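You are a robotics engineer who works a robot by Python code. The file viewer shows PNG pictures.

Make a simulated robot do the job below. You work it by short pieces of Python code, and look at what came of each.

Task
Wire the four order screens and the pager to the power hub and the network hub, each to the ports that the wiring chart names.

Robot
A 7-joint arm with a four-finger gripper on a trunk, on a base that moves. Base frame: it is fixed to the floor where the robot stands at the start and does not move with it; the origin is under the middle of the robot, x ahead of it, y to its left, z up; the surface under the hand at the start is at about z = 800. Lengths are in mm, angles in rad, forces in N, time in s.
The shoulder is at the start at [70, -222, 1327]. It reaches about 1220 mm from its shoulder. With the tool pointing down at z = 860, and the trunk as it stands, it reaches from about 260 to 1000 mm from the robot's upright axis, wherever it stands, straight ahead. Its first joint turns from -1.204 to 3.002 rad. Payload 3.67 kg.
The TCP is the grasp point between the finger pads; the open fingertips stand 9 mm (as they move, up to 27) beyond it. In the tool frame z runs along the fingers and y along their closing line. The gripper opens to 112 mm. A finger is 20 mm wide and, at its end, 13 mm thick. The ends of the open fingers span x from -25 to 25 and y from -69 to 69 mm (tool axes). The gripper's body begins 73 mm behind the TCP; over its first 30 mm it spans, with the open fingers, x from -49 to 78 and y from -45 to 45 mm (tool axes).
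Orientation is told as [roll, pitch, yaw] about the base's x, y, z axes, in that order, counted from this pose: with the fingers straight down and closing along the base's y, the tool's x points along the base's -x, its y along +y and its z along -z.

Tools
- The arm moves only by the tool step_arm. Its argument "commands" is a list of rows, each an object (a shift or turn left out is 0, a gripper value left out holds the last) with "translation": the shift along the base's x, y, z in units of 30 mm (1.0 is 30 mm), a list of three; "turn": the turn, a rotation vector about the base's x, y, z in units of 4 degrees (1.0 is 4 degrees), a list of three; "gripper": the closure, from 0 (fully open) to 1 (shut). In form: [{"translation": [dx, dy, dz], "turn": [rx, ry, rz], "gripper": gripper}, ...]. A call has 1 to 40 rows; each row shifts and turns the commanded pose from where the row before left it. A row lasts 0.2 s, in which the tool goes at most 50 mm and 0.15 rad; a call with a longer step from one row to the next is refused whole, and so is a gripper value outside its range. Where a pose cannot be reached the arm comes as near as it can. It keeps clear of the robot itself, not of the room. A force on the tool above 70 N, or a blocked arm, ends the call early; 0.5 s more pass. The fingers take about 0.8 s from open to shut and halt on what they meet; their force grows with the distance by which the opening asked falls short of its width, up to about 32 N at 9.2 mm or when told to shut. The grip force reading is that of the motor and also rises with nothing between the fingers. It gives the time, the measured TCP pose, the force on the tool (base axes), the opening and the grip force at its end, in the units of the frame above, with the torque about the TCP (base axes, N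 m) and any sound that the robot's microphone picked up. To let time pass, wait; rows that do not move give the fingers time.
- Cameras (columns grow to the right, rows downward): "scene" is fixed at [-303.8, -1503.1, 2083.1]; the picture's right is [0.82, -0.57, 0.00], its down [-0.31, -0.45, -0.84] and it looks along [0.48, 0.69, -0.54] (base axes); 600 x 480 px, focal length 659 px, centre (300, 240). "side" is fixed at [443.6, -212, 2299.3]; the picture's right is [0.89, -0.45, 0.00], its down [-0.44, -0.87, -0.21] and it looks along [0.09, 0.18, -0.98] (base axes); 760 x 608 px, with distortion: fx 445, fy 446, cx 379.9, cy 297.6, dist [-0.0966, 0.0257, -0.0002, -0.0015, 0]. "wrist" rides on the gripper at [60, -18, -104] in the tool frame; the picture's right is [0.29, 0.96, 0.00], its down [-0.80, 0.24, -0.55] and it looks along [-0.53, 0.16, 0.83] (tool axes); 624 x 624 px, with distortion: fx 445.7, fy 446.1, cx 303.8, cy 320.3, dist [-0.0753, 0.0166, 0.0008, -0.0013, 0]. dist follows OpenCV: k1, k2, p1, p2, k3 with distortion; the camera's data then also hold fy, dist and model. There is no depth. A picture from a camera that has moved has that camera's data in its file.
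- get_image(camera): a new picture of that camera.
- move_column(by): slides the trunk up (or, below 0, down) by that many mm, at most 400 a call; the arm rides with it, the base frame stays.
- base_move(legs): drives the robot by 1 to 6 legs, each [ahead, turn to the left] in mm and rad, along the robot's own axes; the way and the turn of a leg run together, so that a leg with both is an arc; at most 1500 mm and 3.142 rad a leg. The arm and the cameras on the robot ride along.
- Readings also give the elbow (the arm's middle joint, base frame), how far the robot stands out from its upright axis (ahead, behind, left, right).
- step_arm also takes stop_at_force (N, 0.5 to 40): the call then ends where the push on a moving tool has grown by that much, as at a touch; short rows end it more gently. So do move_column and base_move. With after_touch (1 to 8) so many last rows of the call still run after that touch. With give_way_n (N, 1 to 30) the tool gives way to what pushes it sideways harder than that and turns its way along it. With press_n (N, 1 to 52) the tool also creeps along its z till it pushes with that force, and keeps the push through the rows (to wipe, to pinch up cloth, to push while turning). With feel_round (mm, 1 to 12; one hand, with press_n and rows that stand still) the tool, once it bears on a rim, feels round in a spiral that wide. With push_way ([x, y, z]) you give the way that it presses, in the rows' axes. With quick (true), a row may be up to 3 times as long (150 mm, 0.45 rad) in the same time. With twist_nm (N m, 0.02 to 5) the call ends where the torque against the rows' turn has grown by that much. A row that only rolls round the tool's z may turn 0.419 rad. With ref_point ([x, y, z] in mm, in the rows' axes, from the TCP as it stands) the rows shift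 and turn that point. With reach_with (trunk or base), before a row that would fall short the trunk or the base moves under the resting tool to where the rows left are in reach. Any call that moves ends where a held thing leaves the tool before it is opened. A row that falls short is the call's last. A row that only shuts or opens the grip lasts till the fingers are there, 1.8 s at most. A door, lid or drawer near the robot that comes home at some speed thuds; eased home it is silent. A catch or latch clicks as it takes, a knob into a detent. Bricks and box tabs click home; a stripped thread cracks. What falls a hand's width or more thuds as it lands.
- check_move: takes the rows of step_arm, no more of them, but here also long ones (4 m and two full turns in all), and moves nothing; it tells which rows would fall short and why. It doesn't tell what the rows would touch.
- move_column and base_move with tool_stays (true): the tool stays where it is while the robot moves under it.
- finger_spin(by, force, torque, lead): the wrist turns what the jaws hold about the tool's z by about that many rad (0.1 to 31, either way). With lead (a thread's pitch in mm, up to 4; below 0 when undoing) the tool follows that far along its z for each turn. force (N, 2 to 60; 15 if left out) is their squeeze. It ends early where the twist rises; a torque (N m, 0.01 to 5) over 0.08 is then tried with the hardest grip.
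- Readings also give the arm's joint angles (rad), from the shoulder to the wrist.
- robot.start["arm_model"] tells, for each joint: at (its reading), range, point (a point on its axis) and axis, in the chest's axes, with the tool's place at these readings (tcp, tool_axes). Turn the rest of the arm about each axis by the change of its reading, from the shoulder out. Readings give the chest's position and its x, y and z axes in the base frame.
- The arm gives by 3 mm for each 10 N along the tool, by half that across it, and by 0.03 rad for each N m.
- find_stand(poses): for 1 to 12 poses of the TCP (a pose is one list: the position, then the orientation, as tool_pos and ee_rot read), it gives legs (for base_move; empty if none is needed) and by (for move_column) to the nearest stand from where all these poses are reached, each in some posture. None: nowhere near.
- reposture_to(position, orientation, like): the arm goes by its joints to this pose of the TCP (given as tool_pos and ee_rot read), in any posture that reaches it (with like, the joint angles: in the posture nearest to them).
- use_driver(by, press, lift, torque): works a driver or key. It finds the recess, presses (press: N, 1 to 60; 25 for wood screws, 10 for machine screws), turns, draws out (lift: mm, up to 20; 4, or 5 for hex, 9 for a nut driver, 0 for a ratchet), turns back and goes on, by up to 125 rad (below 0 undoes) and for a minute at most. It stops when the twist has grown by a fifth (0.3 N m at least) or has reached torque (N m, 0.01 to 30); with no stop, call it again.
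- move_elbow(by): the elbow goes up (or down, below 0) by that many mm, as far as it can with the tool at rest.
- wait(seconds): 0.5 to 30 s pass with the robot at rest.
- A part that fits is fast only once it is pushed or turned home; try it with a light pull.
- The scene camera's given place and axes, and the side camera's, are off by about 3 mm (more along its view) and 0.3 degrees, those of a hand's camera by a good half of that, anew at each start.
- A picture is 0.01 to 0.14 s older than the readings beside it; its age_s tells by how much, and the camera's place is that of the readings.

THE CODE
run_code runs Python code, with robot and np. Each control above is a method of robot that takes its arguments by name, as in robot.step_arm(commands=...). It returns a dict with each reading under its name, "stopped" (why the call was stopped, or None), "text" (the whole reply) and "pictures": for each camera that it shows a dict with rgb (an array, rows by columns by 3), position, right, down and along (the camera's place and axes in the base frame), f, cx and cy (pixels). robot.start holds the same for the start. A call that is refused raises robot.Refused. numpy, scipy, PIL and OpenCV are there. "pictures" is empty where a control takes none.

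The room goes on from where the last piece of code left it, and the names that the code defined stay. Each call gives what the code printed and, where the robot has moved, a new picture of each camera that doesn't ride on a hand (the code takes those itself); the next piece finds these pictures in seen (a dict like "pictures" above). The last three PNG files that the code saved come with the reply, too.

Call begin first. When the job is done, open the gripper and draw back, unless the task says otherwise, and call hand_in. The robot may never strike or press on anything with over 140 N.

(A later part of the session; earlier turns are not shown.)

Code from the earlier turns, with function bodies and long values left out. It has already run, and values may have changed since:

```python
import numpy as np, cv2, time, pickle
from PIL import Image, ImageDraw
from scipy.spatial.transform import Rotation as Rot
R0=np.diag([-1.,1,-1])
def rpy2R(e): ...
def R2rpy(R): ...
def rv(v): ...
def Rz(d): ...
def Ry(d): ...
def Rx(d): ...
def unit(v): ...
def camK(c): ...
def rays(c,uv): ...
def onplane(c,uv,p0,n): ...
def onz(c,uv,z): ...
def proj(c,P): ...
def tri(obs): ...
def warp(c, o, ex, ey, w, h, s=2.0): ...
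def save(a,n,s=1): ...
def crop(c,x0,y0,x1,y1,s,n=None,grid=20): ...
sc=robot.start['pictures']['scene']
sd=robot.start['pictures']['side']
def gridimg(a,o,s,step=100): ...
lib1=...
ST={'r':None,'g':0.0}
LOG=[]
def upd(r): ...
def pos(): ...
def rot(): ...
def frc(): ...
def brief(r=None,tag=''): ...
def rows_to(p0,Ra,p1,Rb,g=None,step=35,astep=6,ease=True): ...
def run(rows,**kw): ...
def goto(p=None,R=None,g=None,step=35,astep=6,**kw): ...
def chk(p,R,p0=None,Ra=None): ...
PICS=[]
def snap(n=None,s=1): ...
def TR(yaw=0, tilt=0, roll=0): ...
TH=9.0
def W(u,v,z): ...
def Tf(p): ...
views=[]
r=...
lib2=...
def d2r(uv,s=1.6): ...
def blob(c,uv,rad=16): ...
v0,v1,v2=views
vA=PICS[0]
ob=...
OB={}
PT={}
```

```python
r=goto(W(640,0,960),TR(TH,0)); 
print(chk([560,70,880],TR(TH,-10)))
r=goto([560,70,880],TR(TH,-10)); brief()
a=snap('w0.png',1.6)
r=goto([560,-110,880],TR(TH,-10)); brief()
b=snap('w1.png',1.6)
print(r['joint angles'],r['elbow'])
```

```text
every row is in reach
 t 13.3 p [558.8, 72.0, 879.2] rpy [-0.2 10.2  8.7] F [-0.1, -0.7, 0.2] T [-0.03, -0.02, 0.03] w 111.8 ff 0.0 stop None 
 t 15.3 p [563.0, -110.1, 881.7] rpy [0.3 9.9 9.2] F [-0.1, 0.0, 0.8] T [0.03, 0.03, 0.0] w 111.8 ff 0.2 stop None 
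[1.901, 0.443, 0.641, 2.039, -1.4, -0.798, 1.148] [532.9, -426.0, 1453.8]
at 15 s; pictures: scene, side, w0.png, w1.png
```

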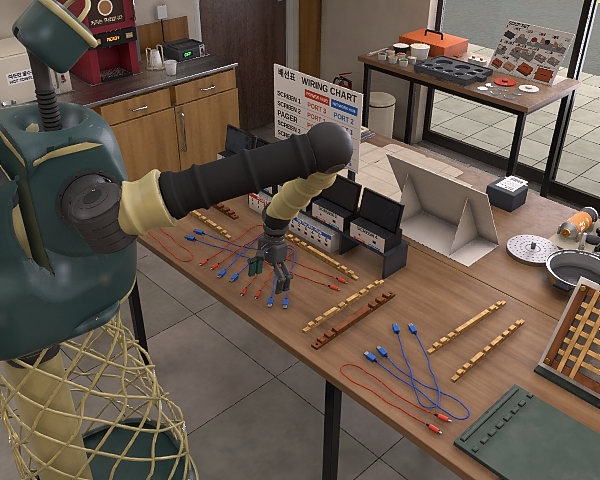

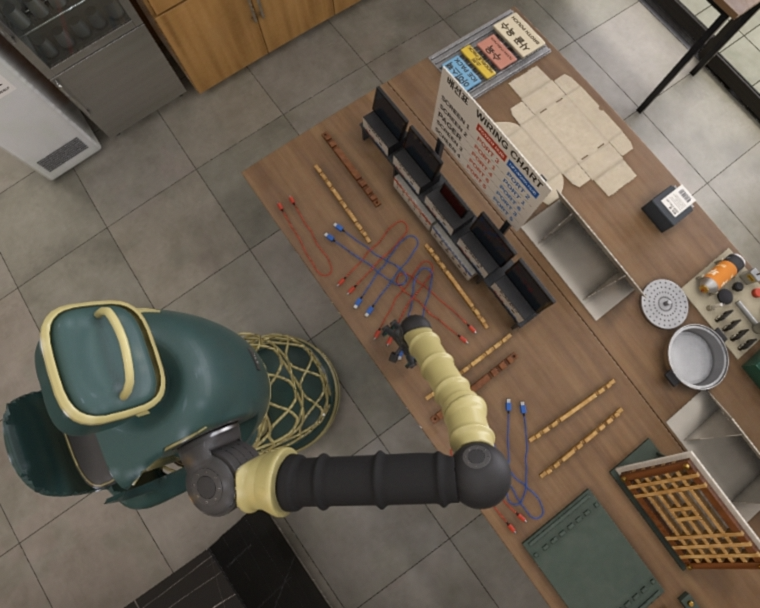

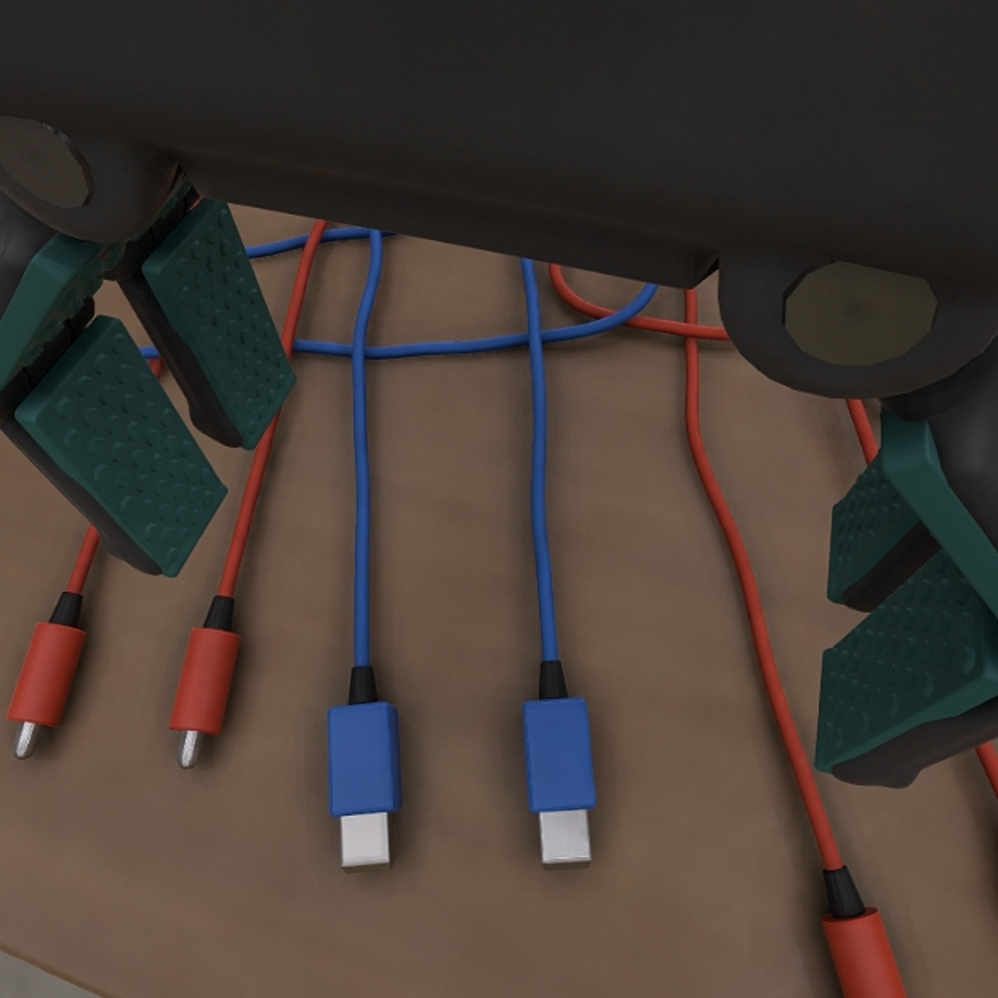

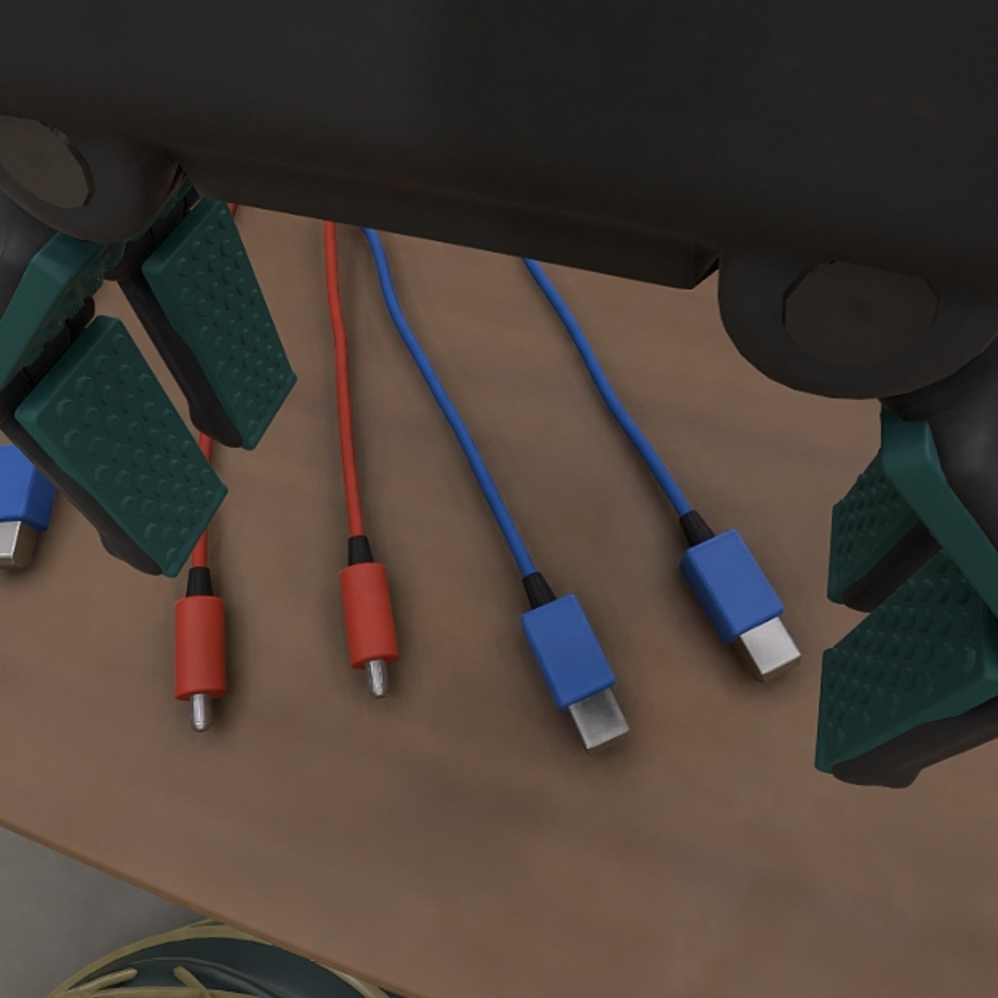

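```python
def topview(c,ctr,z,size=120,s=7,n=None,step=10,yaw=0):
    ex=Rz(yaw)@np.array([0,-1.,0]); ey=Rz(yaw)@np.array([-1.,0,0])
    o=np.array([ctr[0],ctr[1],z])-ex*size/2-ey*size/2
    im=Image.fromarray(warp(c,o,ex,ey,size,size,s)); d=ImageDraw.Draw(im)
    for k in range(0,size+1,step):
        d.line([k*s,0,k*s,10],fill=(255,255,0)); d.text((k*s+2,10),'%d'%(size/2-k),fill=(255,255,0))
        d.line([0,k*s,10,k*s],fill=(255,255,0)); d.text((12,k*s-5),'%d'%(size/2-k),fill=(255,255,0))
    if n: im.save(n)
    return im
# blue plug top corners in b
for z in (808,812):
  print(onz(b,d2r([(521,612),(575,594),(615,682),(558,708),(574,712),(609,695),(629,731),(590,749)]),z))
topview(b,(550,-100),810,160,6,'t.png')
r=goto([560,-110,900],TR(TH,0))
GP=[]
for g in (0.7,0.8,0.87,1.0):
    r=run([{'gripper':g}]); r=run([{}]*2); brief(); GP.append(snap())
save(np.vstack([np.hstack([x['rgb'][::-1,::-1] for x in GP[:2]]),np.hstack([x['rgb'][::-1,::-1] for x in GP[2:]])]),'g.png')
```

```text
[[ 563.3  -109.68  808.  ]
 [ 573.75 -120.63  808.  ]
 [ 556.93 -139.04  808.  ]
 [ 544.99 -128.62  808.  ]
 [ 545.79 -132.63  808.  ]
 [ 553.32 -138.91  808.  ]
 [ 547.34 -146.75  808.  ]
 [ 539.36 -139.74  808.  ]]
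[[ 562.46 -110.26  812.  ]
 [ 572.68 -120.97  812.  ]
 [ 556.22 -138.98  812.  ]
 [ 544.53 -128.79  812.  ]
 [ 545.32 -132.72  812.  ]
 [ 552.69 -138.86  812.  ]
 [ 546.84 -146.53  812.  ]
 [ 539.03 -139.67  812.  ]]
 t 17.6 p [557.8, -111.6, 898.5] rpy [-0.2 -0.1  9.1] F [0.1, -0.9, 0.3] T [-0.01, -0.01, 0.0] w 32.8 ff 0.0 stop None 
 t 18.8 p [558.4, -109.0, 898.1] rpy [-0.1 -0.1  9.1] F [-0.4, 0.2, -0.6] T [0.01, 0.0, -0.01] w 22.4 ff 0.1 stop None 
 t 19.9 p [558.6, -109.4, 897.8] rpy [-0.1 -0.1  9.1] F [0.1, -1.0, 0.8] T [0.02, 0.0, -0.01] w 14.3 ff 0.2 stop None 
 t 21.0 p [558.5, -110.3, 899.3] rpy [-0.1 -0.1  9.1] F [-0.5, -0.7, 0.6] T [0.02, 0.01, 0.01] w 0.1 ff 23.8 stop None
at 21 s; pictures: scene, side, t.png, g.png
```

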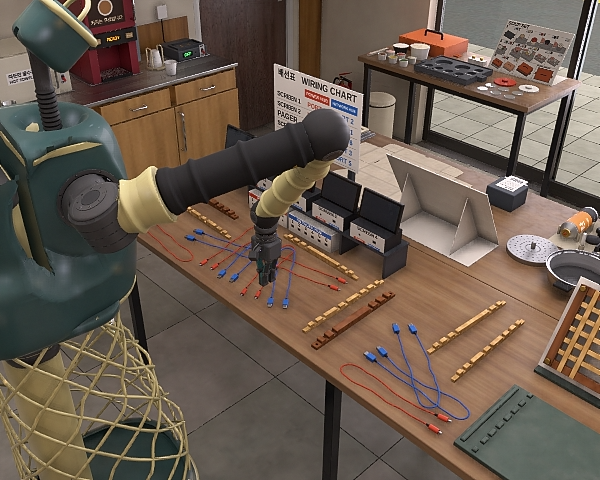

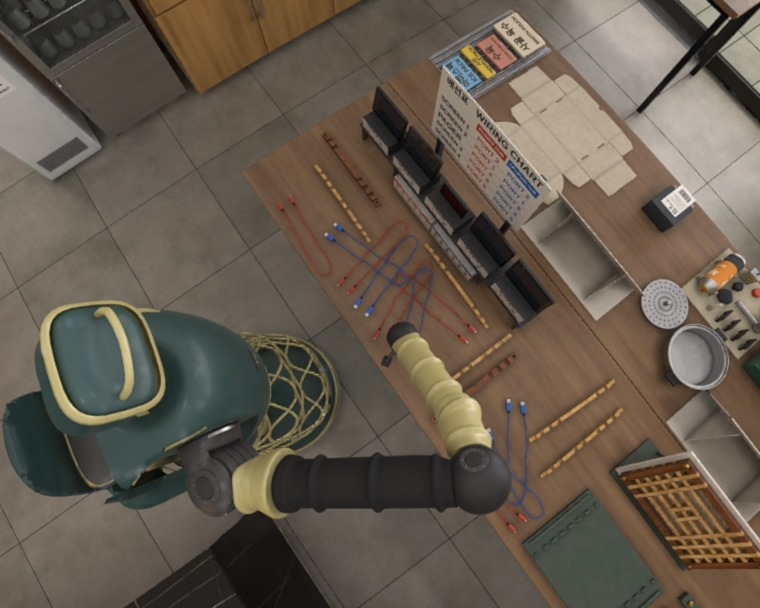

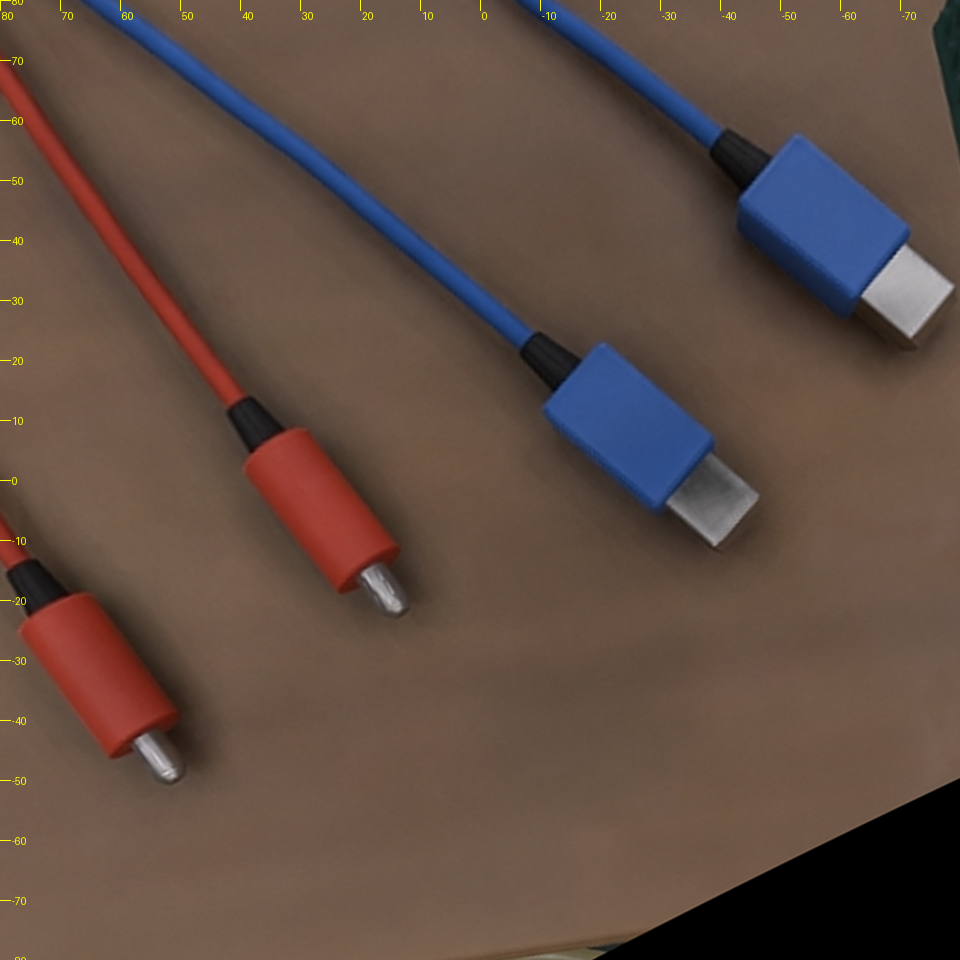

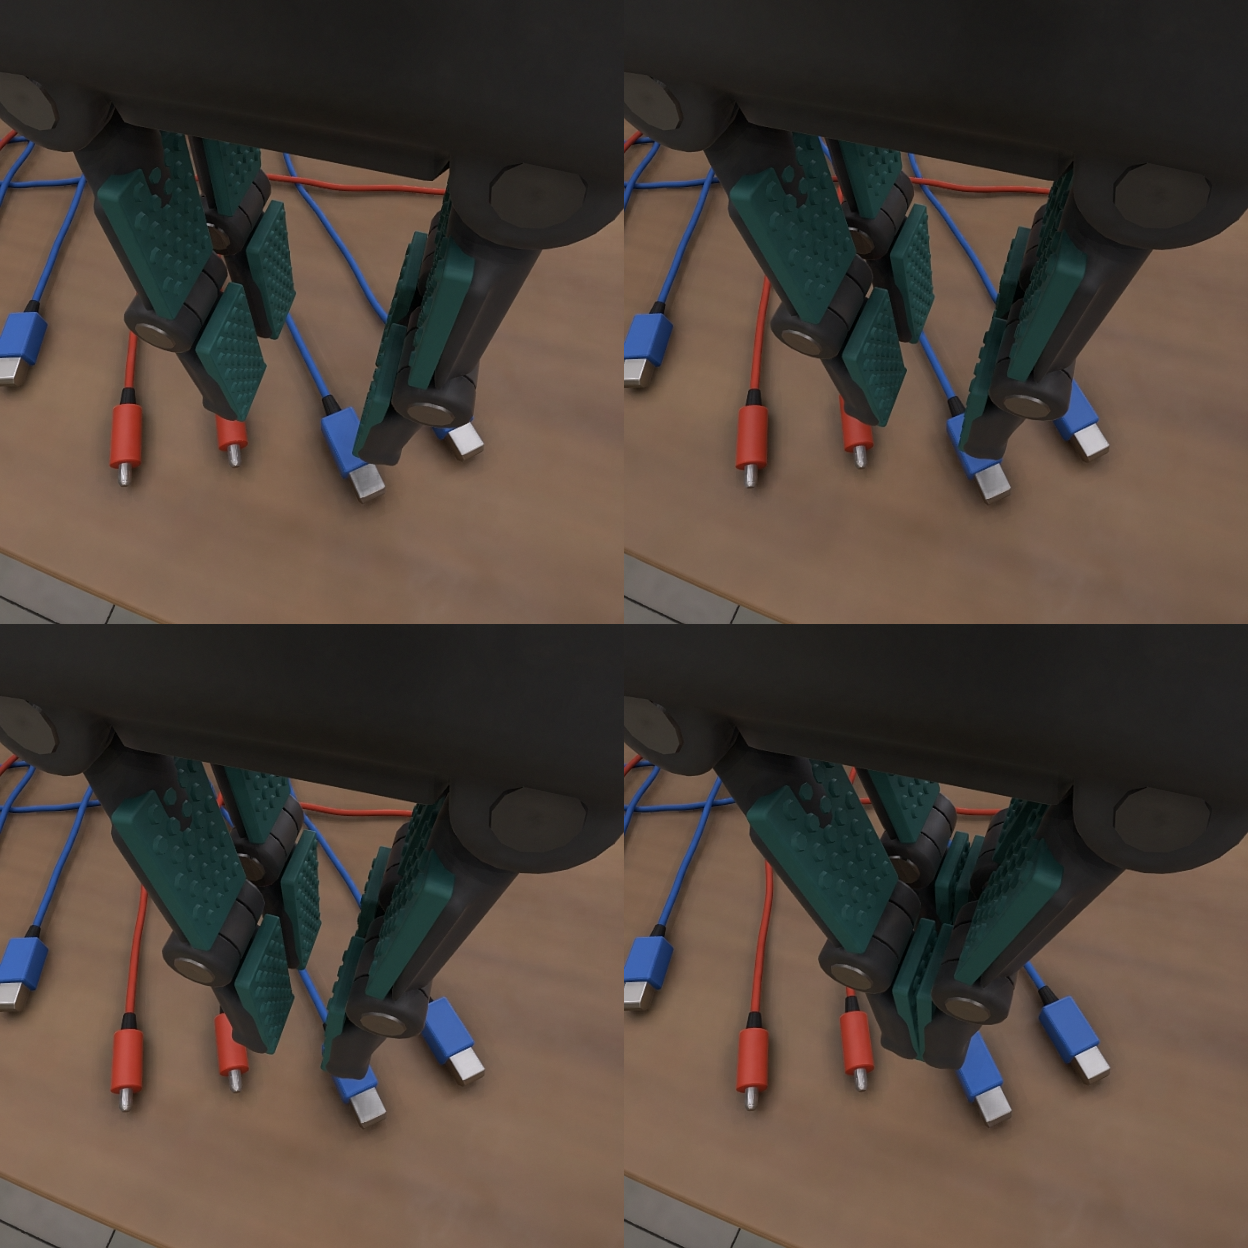

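```python
def toolcam(c):
    R=c['tR']; d=dict(c); d['position']=(c['position']-c['tp'])@R
    for k in('right','down','along'): d[k]=c[k]@R
    return d
tc=toolcam(GP[1]); print(tc['position'],tc['right'],tc['down'],tc['along'])
for c in GP+[b,a,v0]: print(toolcam(c)['position'], np.round(toolcam(c)['along'],4).tolist())
print(onplane(tc,d2r([(260,427),(283,369),(261,290),(222,350),(296,342),(310,298),(296,207),(272,250)],1),[0,11.2,0],[0,1,0]))
print(onplane(tc,d2r([(337,447)],1),[0,-11.2,0],[0,1,0]))
tc=toolcam(b)
print(onplane(tc,d2r([(175,577),(227,490),(120,320),(22,415),(250,449),(297,378),(225,201),(150,262)]),[0,56,0],[0,1,0]))
r=run([{'gripper':0.87}])
r=goto([620,-200,845],TR(TH,0)); brief()
r=run([{'translation':[0,0,-2/30]}]*20,stop_at_force=3); brief(); print(r['text'])
c=snap('w.png',1.6)
r=goto(pos()+[0,0,40]); brief()
```

```text
[  61.9   -20.   -105.54] [0.29 0.96 0.  ] [-0.8   0.24 -0.55] [-0.53  0.16  0.83]
[  59.79  -18.42 -105.01] [-0.5308, 0.1622, 0.8318]
[  61.9   -20.   -105.54] [-0.5312, 0.1602, 0.8321]
[  61.9   -20.   -105.64] [-0.531, 0.1604, 0.8321]
[  62.2   -18.73 -103.84] [-0.5309, 0.1609, 0.8321]
[  61.03  -19.31 -102.36] [-0.5323, 0.1591, 0.8315]
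[  59.78  -20.36 -103.67] [-0.5286, 0.1616, 0.8333]
[  60.43  -19.1  -105.19] [-0.5304, 0.1596, 0.8327]
[[ 23.93  11.2   34.06]
 [  1.91  11.2   35.54]
 [  6.82  11.2  -18.41]
 [ 27.22  11.2  -24.81]
 [-11.76  11.2   40.  ]
 [-29.31  11.2   35.69]
 [-19.92  11.2  -20.72]
 [ -2.01  11.2  -23.18]]
[[  4.25 -11.2  100.85]]
[[ 24.02  56.    13.64]
 [  4.25  56.    13.43]
 [  5.38  56.   -32.58]
 [ 25.55  56.   -34.81]
 [ -5.7   56.    12.78]
 [-26.66  56.    13.71]
 [-24.4   56.   -32.22]
 [ -4.34  56.   -35.29]]
 t 23.2 p [620.0, -201.4, 841.9] rpy [0.2 0.  9.2] F [0.1, -0.8, -0.5] T [0.01, 0.0, 0.02] w 15.1 ff 0.0 stop None 
STOPPED: stopped in row 11: the force on the tool changed by as much as was asked; the commanded pose now lies on the row's line, as far along as the tool got
 t 25.8 p [620.6, -201.3, 826.4] rpy [ 0.1 -0.1  9.2] F [-0.6, 0.3, 0.5] T [-0.02, 0.03, 0.01] w 15.1 ff 0.1 stop stopped in row 11: the force on the tool changed by as much as was asked; the commanded pose now lies on the row's line, as far along as the tool got 
time: 25.8
tool_pos: [620.6, -201.3, 826.4]
ee_rot: [0.001, -0.002, 0.16]
wrist_force: [-0.6, 0.3, 0.5]
torque: [-0.02, 0.03, 0.01]
gripper_width: 15.1
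finger_force: 0.1
joint angles: [1.885, 0.518, 0.497, 1.965, -1.649, -0.632, 1.171]
elbow: [517.0, -465.6, 1438.5]
joints allow a turn about the tool's z of: [1.92, -4.189]
trunk travel left (down, up): [-774.0, 66.0]
robot x, y, heading: [-1.9, -1.2, 0.002]
stands out: [676.0, 280.0, 300.0, 558.0]
chest position: [0.2, -0.1, 1326.8]
chest axes: [[1.0, 0.0001, -0.0001], [-0.0001, 1.0, 0.0005], [0.0001, -0.0005, 1.0]]
stopped in row 11: the force on the tool changed by as much as was asked; the commanded pose now lies on the row's line, as far along as the tool got
 t 26.7 p [620.4, -199.7, 868.0] rpy [ 0.1 -0.1  9.2] F [0.2, 0.4, 0.2] T [0.02, -0.01, -0.02] w 15.1 ff 0.1 stop None
at 27 s; pictures: scene, side, w.png
```

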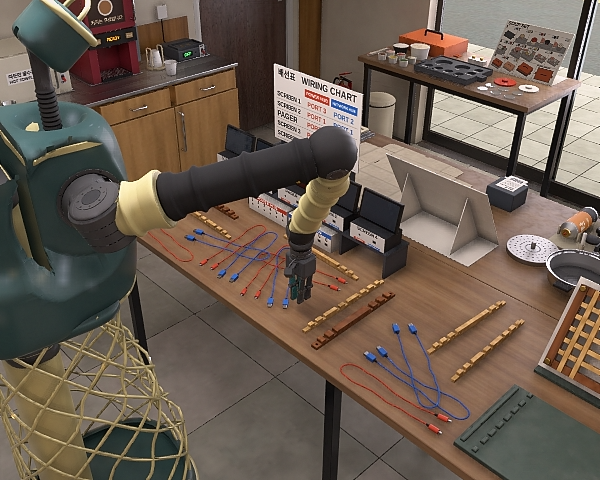

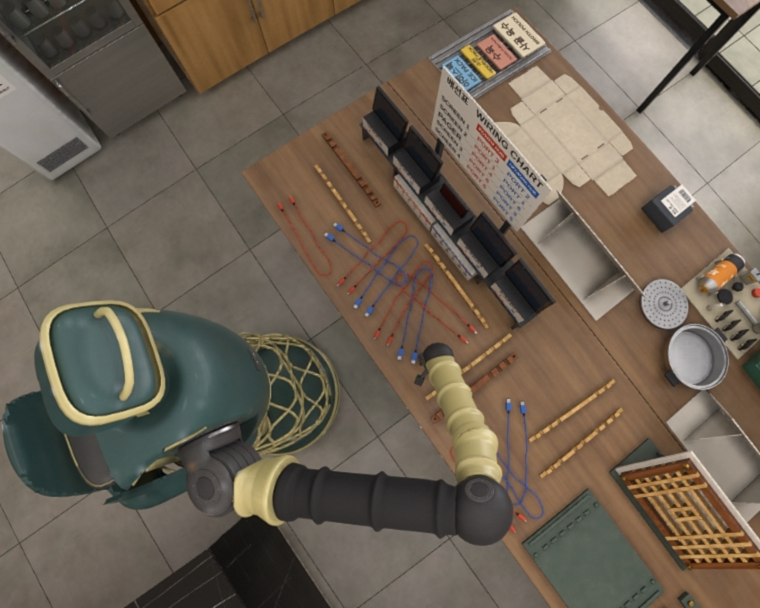

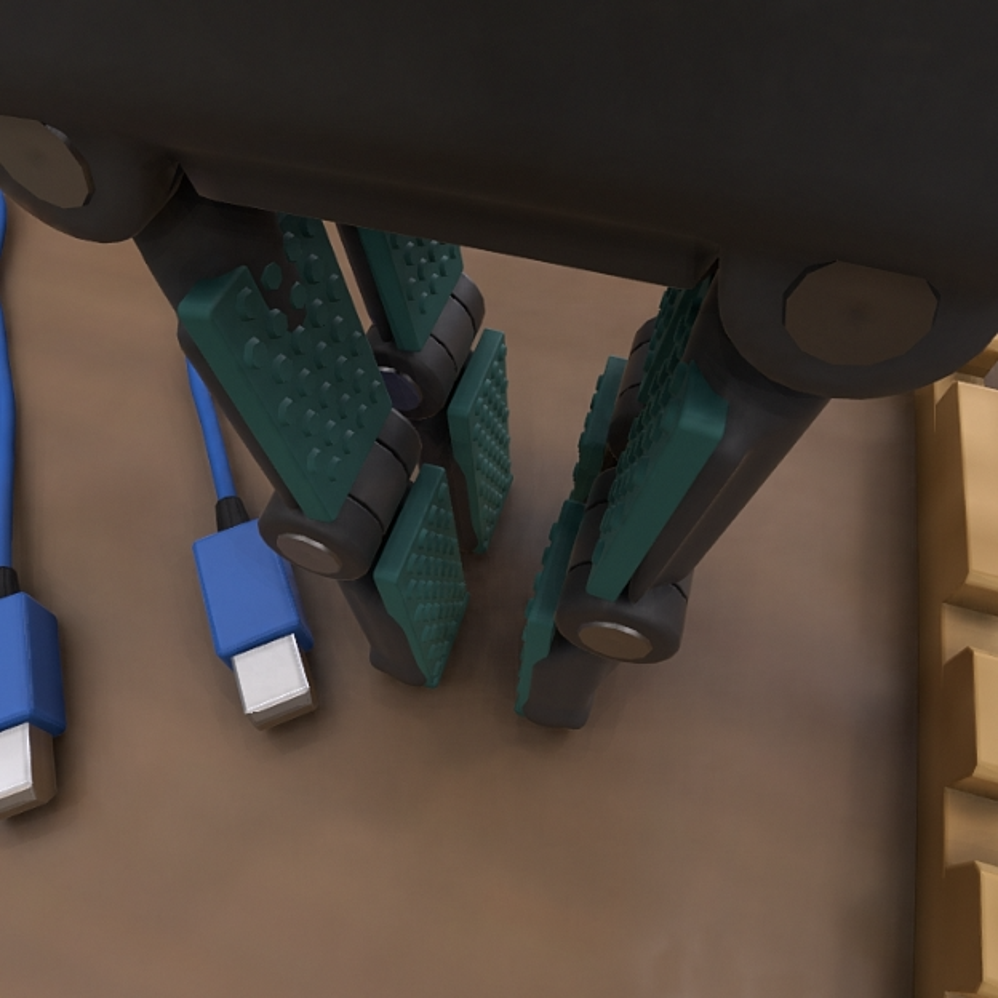

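```python
for c in GP: print(c['position'],c['tp'],np.round(c['along'],4).tolist(),np.round(c['right'],4).tolist())
r=run([{'gripper':0.0,'translation':[0,0,1]}]*2)
for i in range(4):
    r=run([{}]*2); c=snap(); print(r['tool_pos'],c['position'],r['joint angles'])
SV=[]
for p in [(700,-600,1050),(680,-200,1050),(660,50,1050),(600,330,1050)]:
    print(chk(p,TR(TH,-20)))
    r=goto(p,TR(TH,-20)); brief(); SV.append(snap())
print(r['text'])
save(np.vstack([np.hstack([x['rgb'][::-1,::-1] for x in SV[:2]]),np.hstack([x['rgb'][::-1,::-1] for x in SV[2:]])]),'g.png')
```

```text
[ 501.5 -138.9 1003.5] [ 557.8 -111.6  898.5] [0.4999, 0.2414, -0.8318] [-0.4367, 0.8996, -0.0013]
[ 500.3 -138.4 1003.6] [ 558.4 -109.   898.1] [0.5003, 0.2411, -0.8317] [-0.4363, 0.8997, -0.0016]
[ 500.5 -138.8 1003.4] [ 558.6 -109.4  897.8] [0.5001, 0.2413, -0.8317] [-0.4362, 0.8998, -0.0012]
[ 499.9 -138.5 1003.1] [ 558.5 -110.3  899.3] [0.4999, 0.2417, -0.8317] [-0.4363, 0.8998, -0.0008]
[620.4, -201.9, 926.8] [ 562.5 -229.  1033.4] [2.058, 0.576, 0.522, 2.061, -1.504, -0.731, 1.075]
[620.4, -201.9, 926.9] [ 562.4 -229.  1033.4] [2.058, 0.576, 0.522, 2.061, -1.504, -0.731, 1.075]
[620.3, -201.9, 926.9] [ 562.4 -229.  1033.5] [2.058, 0.576, 0.522, 2.061, -1.504, -0.731, 1.075]
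[620.3, -201.9, 926.9] [ 562.4 -229.  1033.5] [2.058, 0.576, 0.522, 2.061, -1.504, -0.731, 1.075]
every row is in reach
 t 33.8 p [699.1, -597.0, 1050.4] rpy [ 0.2 19.8  8.7] F [1.1, 0.8, -0.9] T [-0.01, 0.0, 0.01] w 111.8 ff 0.0 stop None 
every row is in reach
 t 37.5 p [679.5, -199.2, 1050.6] rpy [ 0.1 20.2  9.2] F [0.0, -0.4, 0.6] T [0.02, -0.03, -0.01] w 111.8 ff 0.1 stop None 
every row is in reach
 t 40.1 p [660.1, 49.2, 1049.7] rpy [ 0.1 20.2  9.2] F [-0.8, 0.2, 0.0] T [0.04, 0.01, -0.01] w 111.8 ff 0.0 stop None 
every row is in reach
 t 42.8 p [599.7, 329.6, 1048.4] rpy [-0.4 19.9  9.1] F [0.1, 0.0, -0.4] T [0.0, 0.02, 0.0] w 111.8 ff 0.0 stop None 
time: 42.8
tool_pos: [599.7, 329.6, 1048.4]
ee_rot: [-0.007, 0.348, 0.158]
wrist_force: [0.1, 0.0, -0.4]
torque: [0.0, 0.02, 0.0]
gripper_width: 111.8
finger_force: 0.0
joint angles: [1.941, -0.258, 0.965, 1.34, -0.642, -1.203, 1.012]
elbow: [540.9, -59.6, 1485.4]
joints allow a turn about the tool's z of: [1.222, -4.189]
trunk travel left (down, up): [-774.0, 66.0]
robot x, y, heading: [-1.9, -1.2, 0.002]
stands out: [739.0, 280.0, 412.0, 304.0]
chest position: [0.4, -1.1, 1327.1]
chest axes: [[1.0, 0.0, -0.0002], [0.0, 1.0, 0.0001], [0.0002, -0.0001, 1.0]]
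at 43 s; pictures: scene, side, g.png
```

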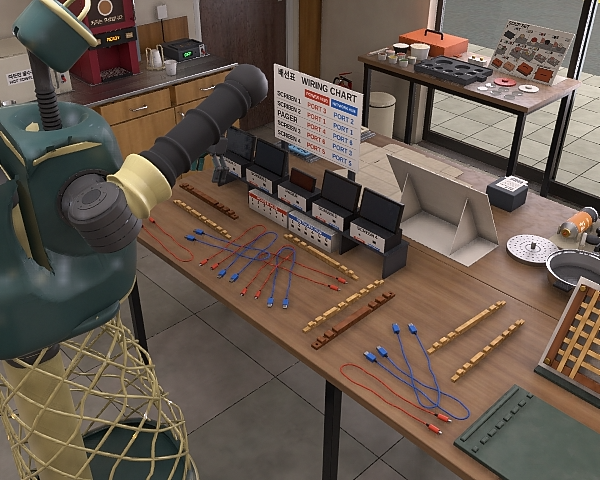

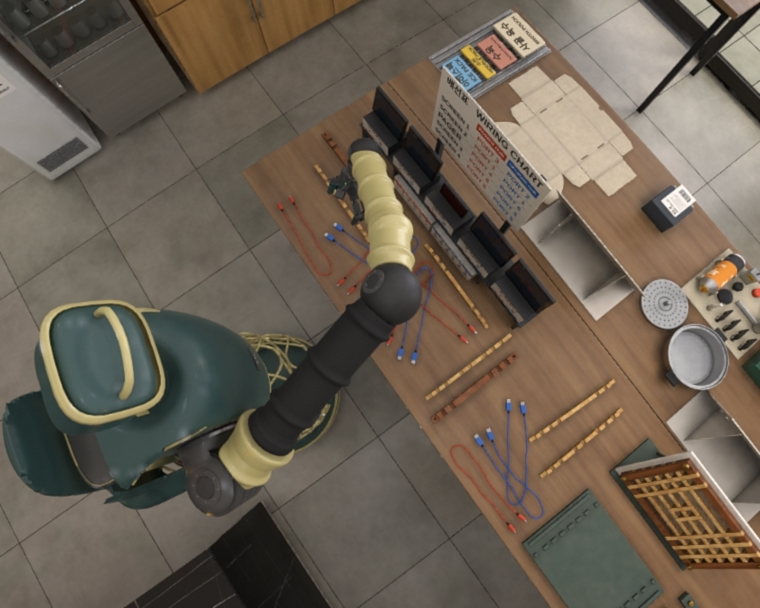

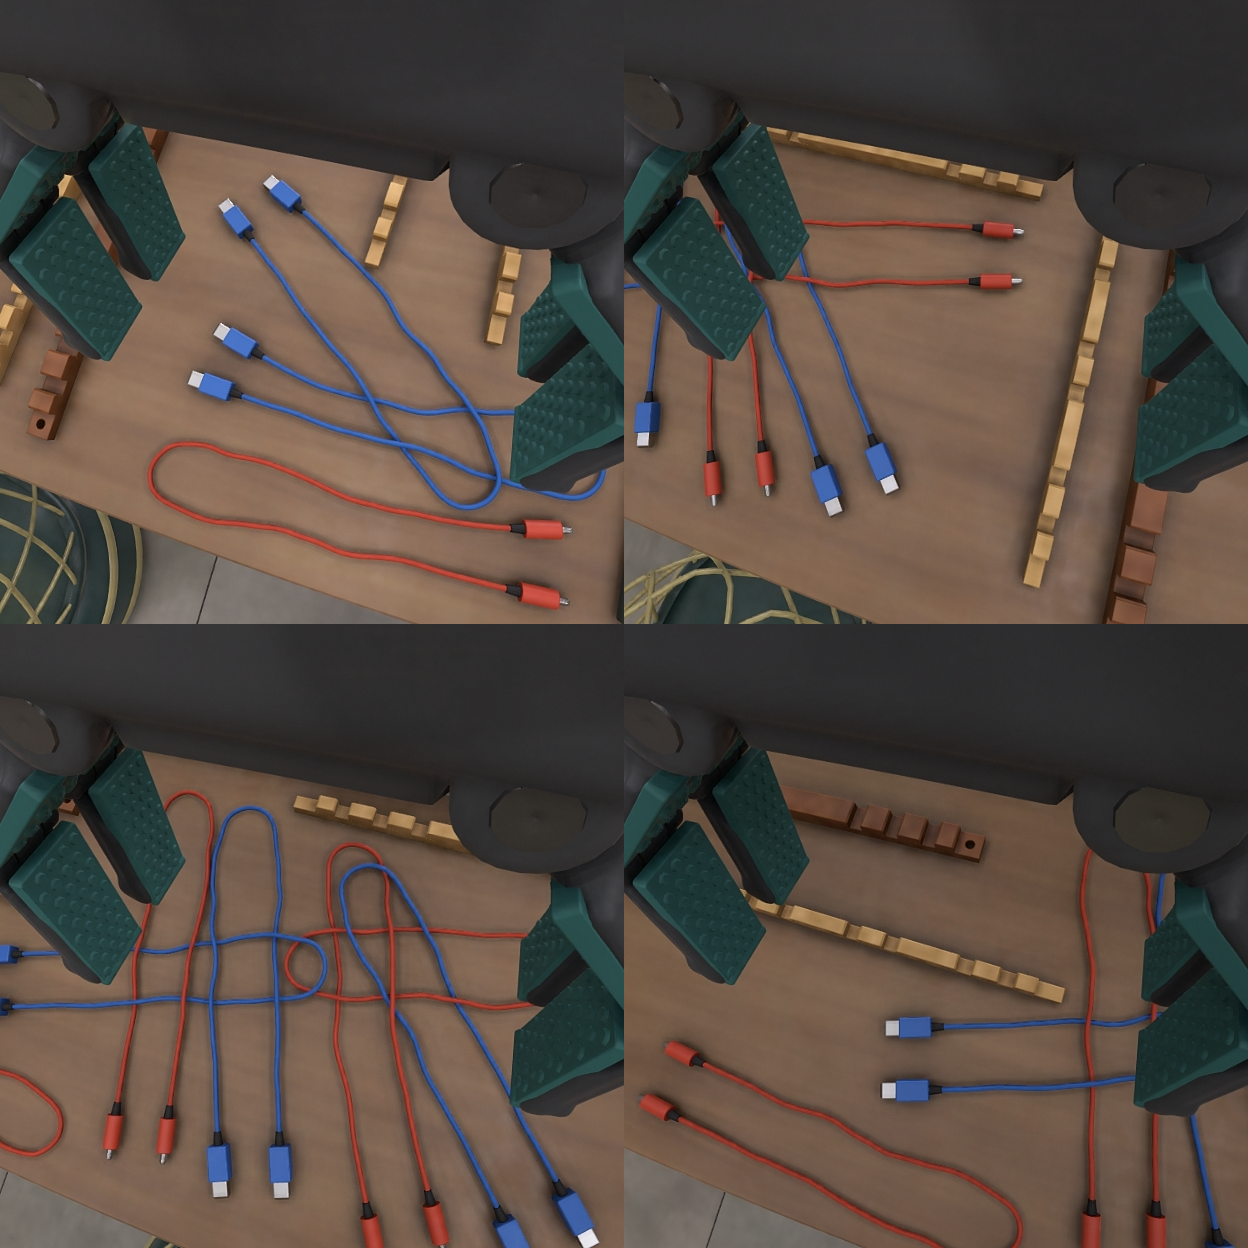

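```python
o=np.array([(toolcam(c)['position']) for c in PICS]); print(o.mean(0),o.std(0))
A=np.array([[toolcam(c)[k] for k in('right','down','along')] for c in PICS]); print(np.round(A.mean(0),4).tolist(),np.round(A.std(0),4).tolist())
topview(SV[2],(670,110),803,320,4,'t.png',step=20,yaw=9)
topview(SV[0],(690,-630),803,400,3,'t2.png',step=20,yaw=9)
r=goto([640,200,1150],TR(TH,0))
print(chk([680,220,1230],TR(TH,55)))
r=goto([680,220,1230],TR(TH,55)); brief(); c=snap('w.png',1.6)
```

```text
[  61.02  -18.98 -104.96] [0.79 0.72 1.12]
[[0.2885, 0.9575, -0.0005], [-0.7969, 0.2398, -0.5544], [-0.5307, 0.1603, 0.8322]] [[0.0012, 0.0003, 0.0016], [0.0006, 0.0014, 0.0011], [0.0011, 0.0015, 0.0008]]
every row is in reach
 t 48.0 p [680.9, 218.7, 1230.9] rpy [  0.3 -55.2   8.4] F [0.3, 0.7, 0.1] T [0.03, -0.02, 0.01] w 111.8 ff 0.0 stop None
at 48 s; pictures: scene, side, t.png, t2.png, w.png
```

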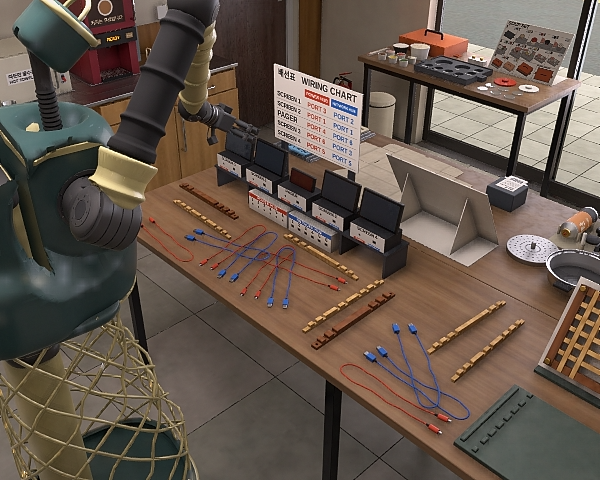

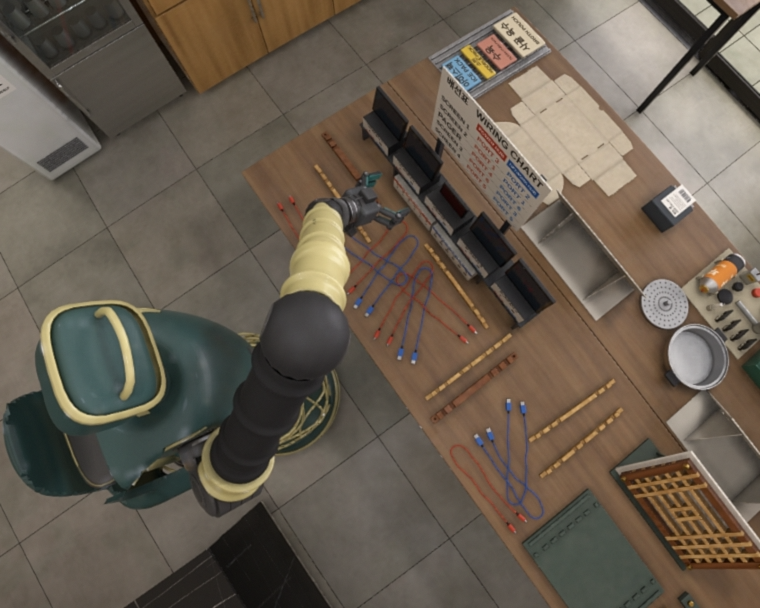

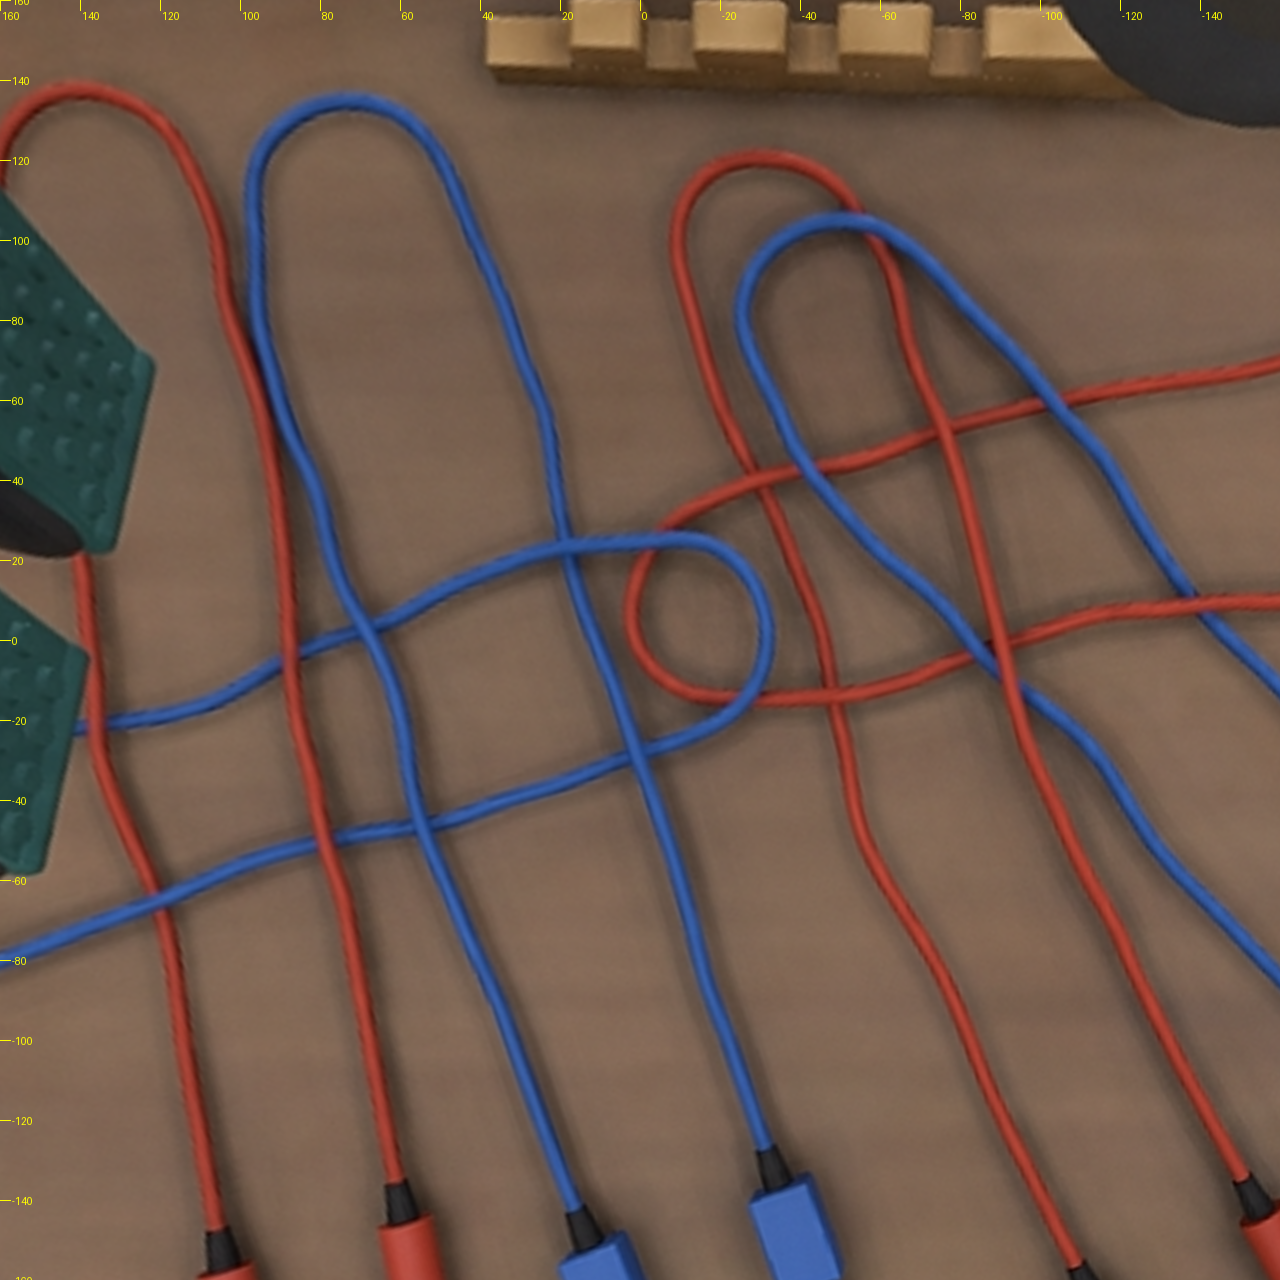

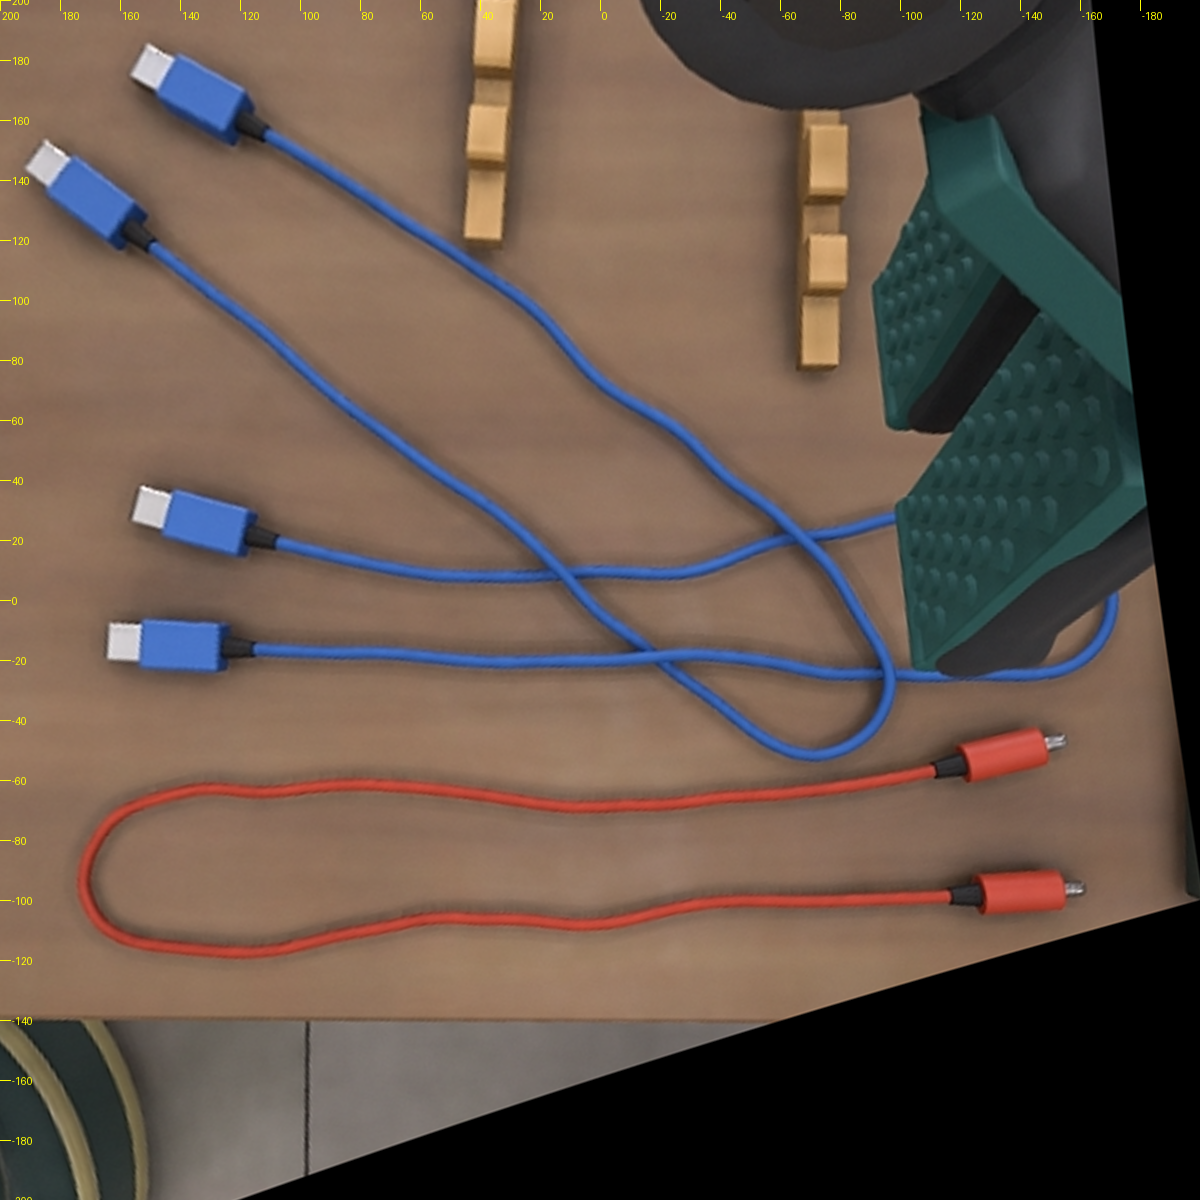

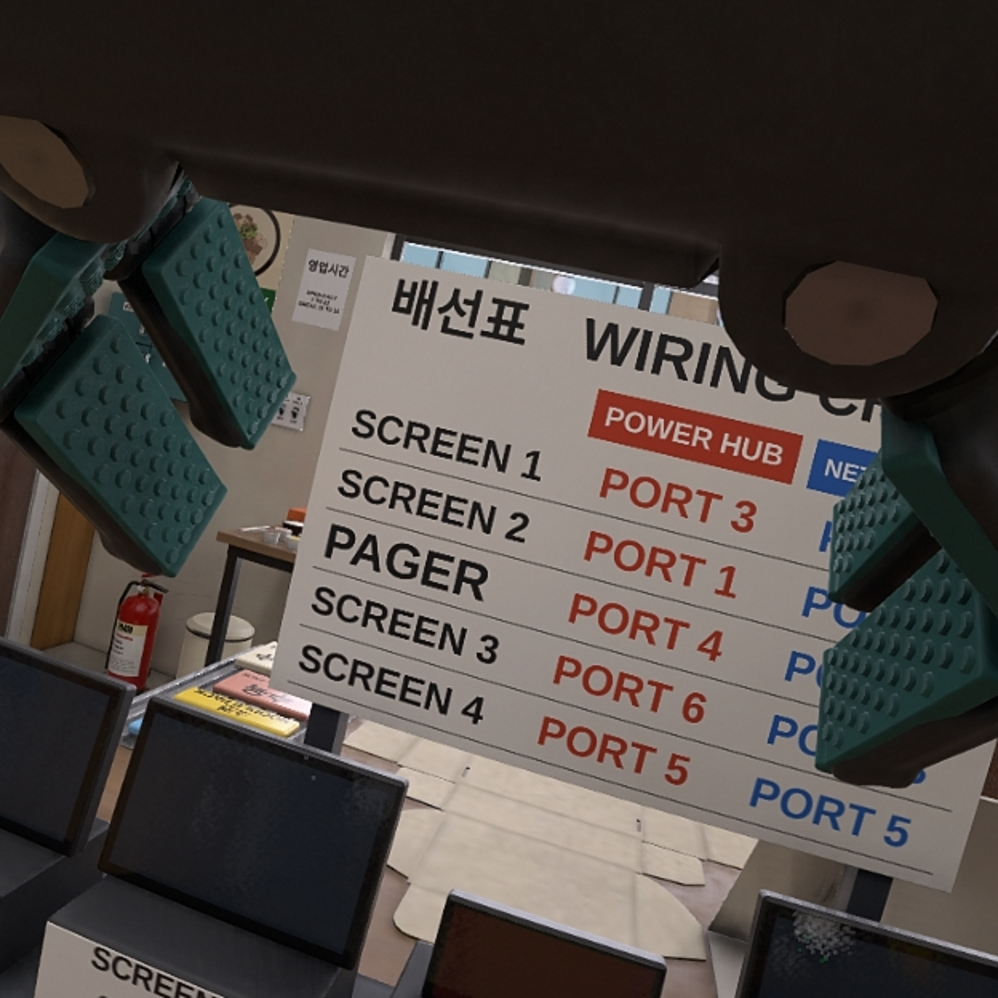

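```python
r=goto([680,80,1230],TR(TH,55)); brief(); c=snap('w.png',1.6)
r=goto(W(700,-120,1050),TR(TH,30)); DV=[]
for (u,v,z,yaw,tilt) in [(760,-130,990,0,28),(770,-300,990,0,28),(770,-230,960,-15,35),(770,-180,940,15,20)]:
    r=goto(W(u,v,z),TR(TH+yaw,tilt)); brief()
    DV.append(snap())
def quad(L,n):
    L=[x['rgb'][::-1,::-1] for x in L]
    while len(L)<4: L.append(L[0]*0)
    save(np.vstack([np.hstack(L[:2]),np.hstack(L[2:4])]),n)
quad(DV,'g.png')
print(r['text'])
```

```text
t 49.7 p [677.2, 80.1, 1230.8] rpy [ -0.4 -54.9   9.5] F [-0.5, -0.4, -0.2] T [0.01, -0.02, 0.0] w 111.8 ff 0.1 stop None 
 t 53.2 p [769.1, -5.4, 990.6] rpy [ -0.2 -28.1   9.2] F [-0.1, 0.4, 0.4] T [-0.02, 0.0, 0.0] w 111.8 ff 0.0 stop None 
 t 55.0 p [809.7, -177.6, 990.4] rpy [ -0.1 -28.1   8.8] F [0.2, -1.1, -0.8] T [0.0, 0.01, 0.01] w 111.8 ff 0.1 stop None 
 t 56.4 p [796.2, -106.7, 961.7] rpy [  0.  -35.   -6.1] F [0.6, 0.2, 0.2] T [0.04, -0.01, -0.01] w 111.8 ff 0.0 stop None 
 t 58.5 p [789.7, -60.7, 937.8] rpy [  0.3 -19.7  24.2] F [-0.2, -0.1, 0.0] T [0.02, 0.0, 0.04] w 111.8 ff 0.1 stop None 
time: 58.5
tool_pos: [789.7, -60.7, 937.8]
ee_rot: [0.005, -0.344, 0.423]
wrist_force: [-0.2, -0.1, 0.0]
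torque: [0.02, 0.0, 0.04]
gripper_width: 111.8
finger_force: 0.1
joint angles: [2.162, -0.171, 0.106, 1.777, -2.016, 0.091, 1.81]
elbow: [517.4, -129.0, 1578.4]
joints allow a turn about the tool's z of: [1.396, -5.585]
trunk travel left (down, up): [-774.0, 66.0]
robot x, y, heading: [-1.9, -1.2, 0.002]
stands out: [842.0, 280.0, 300.0, 300.0]
chest position: [0.2, -1.5, 1325.2]
chest axes: [[1.0, 0.0, -0.0002], [0.0, 1.0, 0.0008], [0.0002, -0.0008, 1.0]]
at 59 s; pictures: scene, side, w.png, g.png
```

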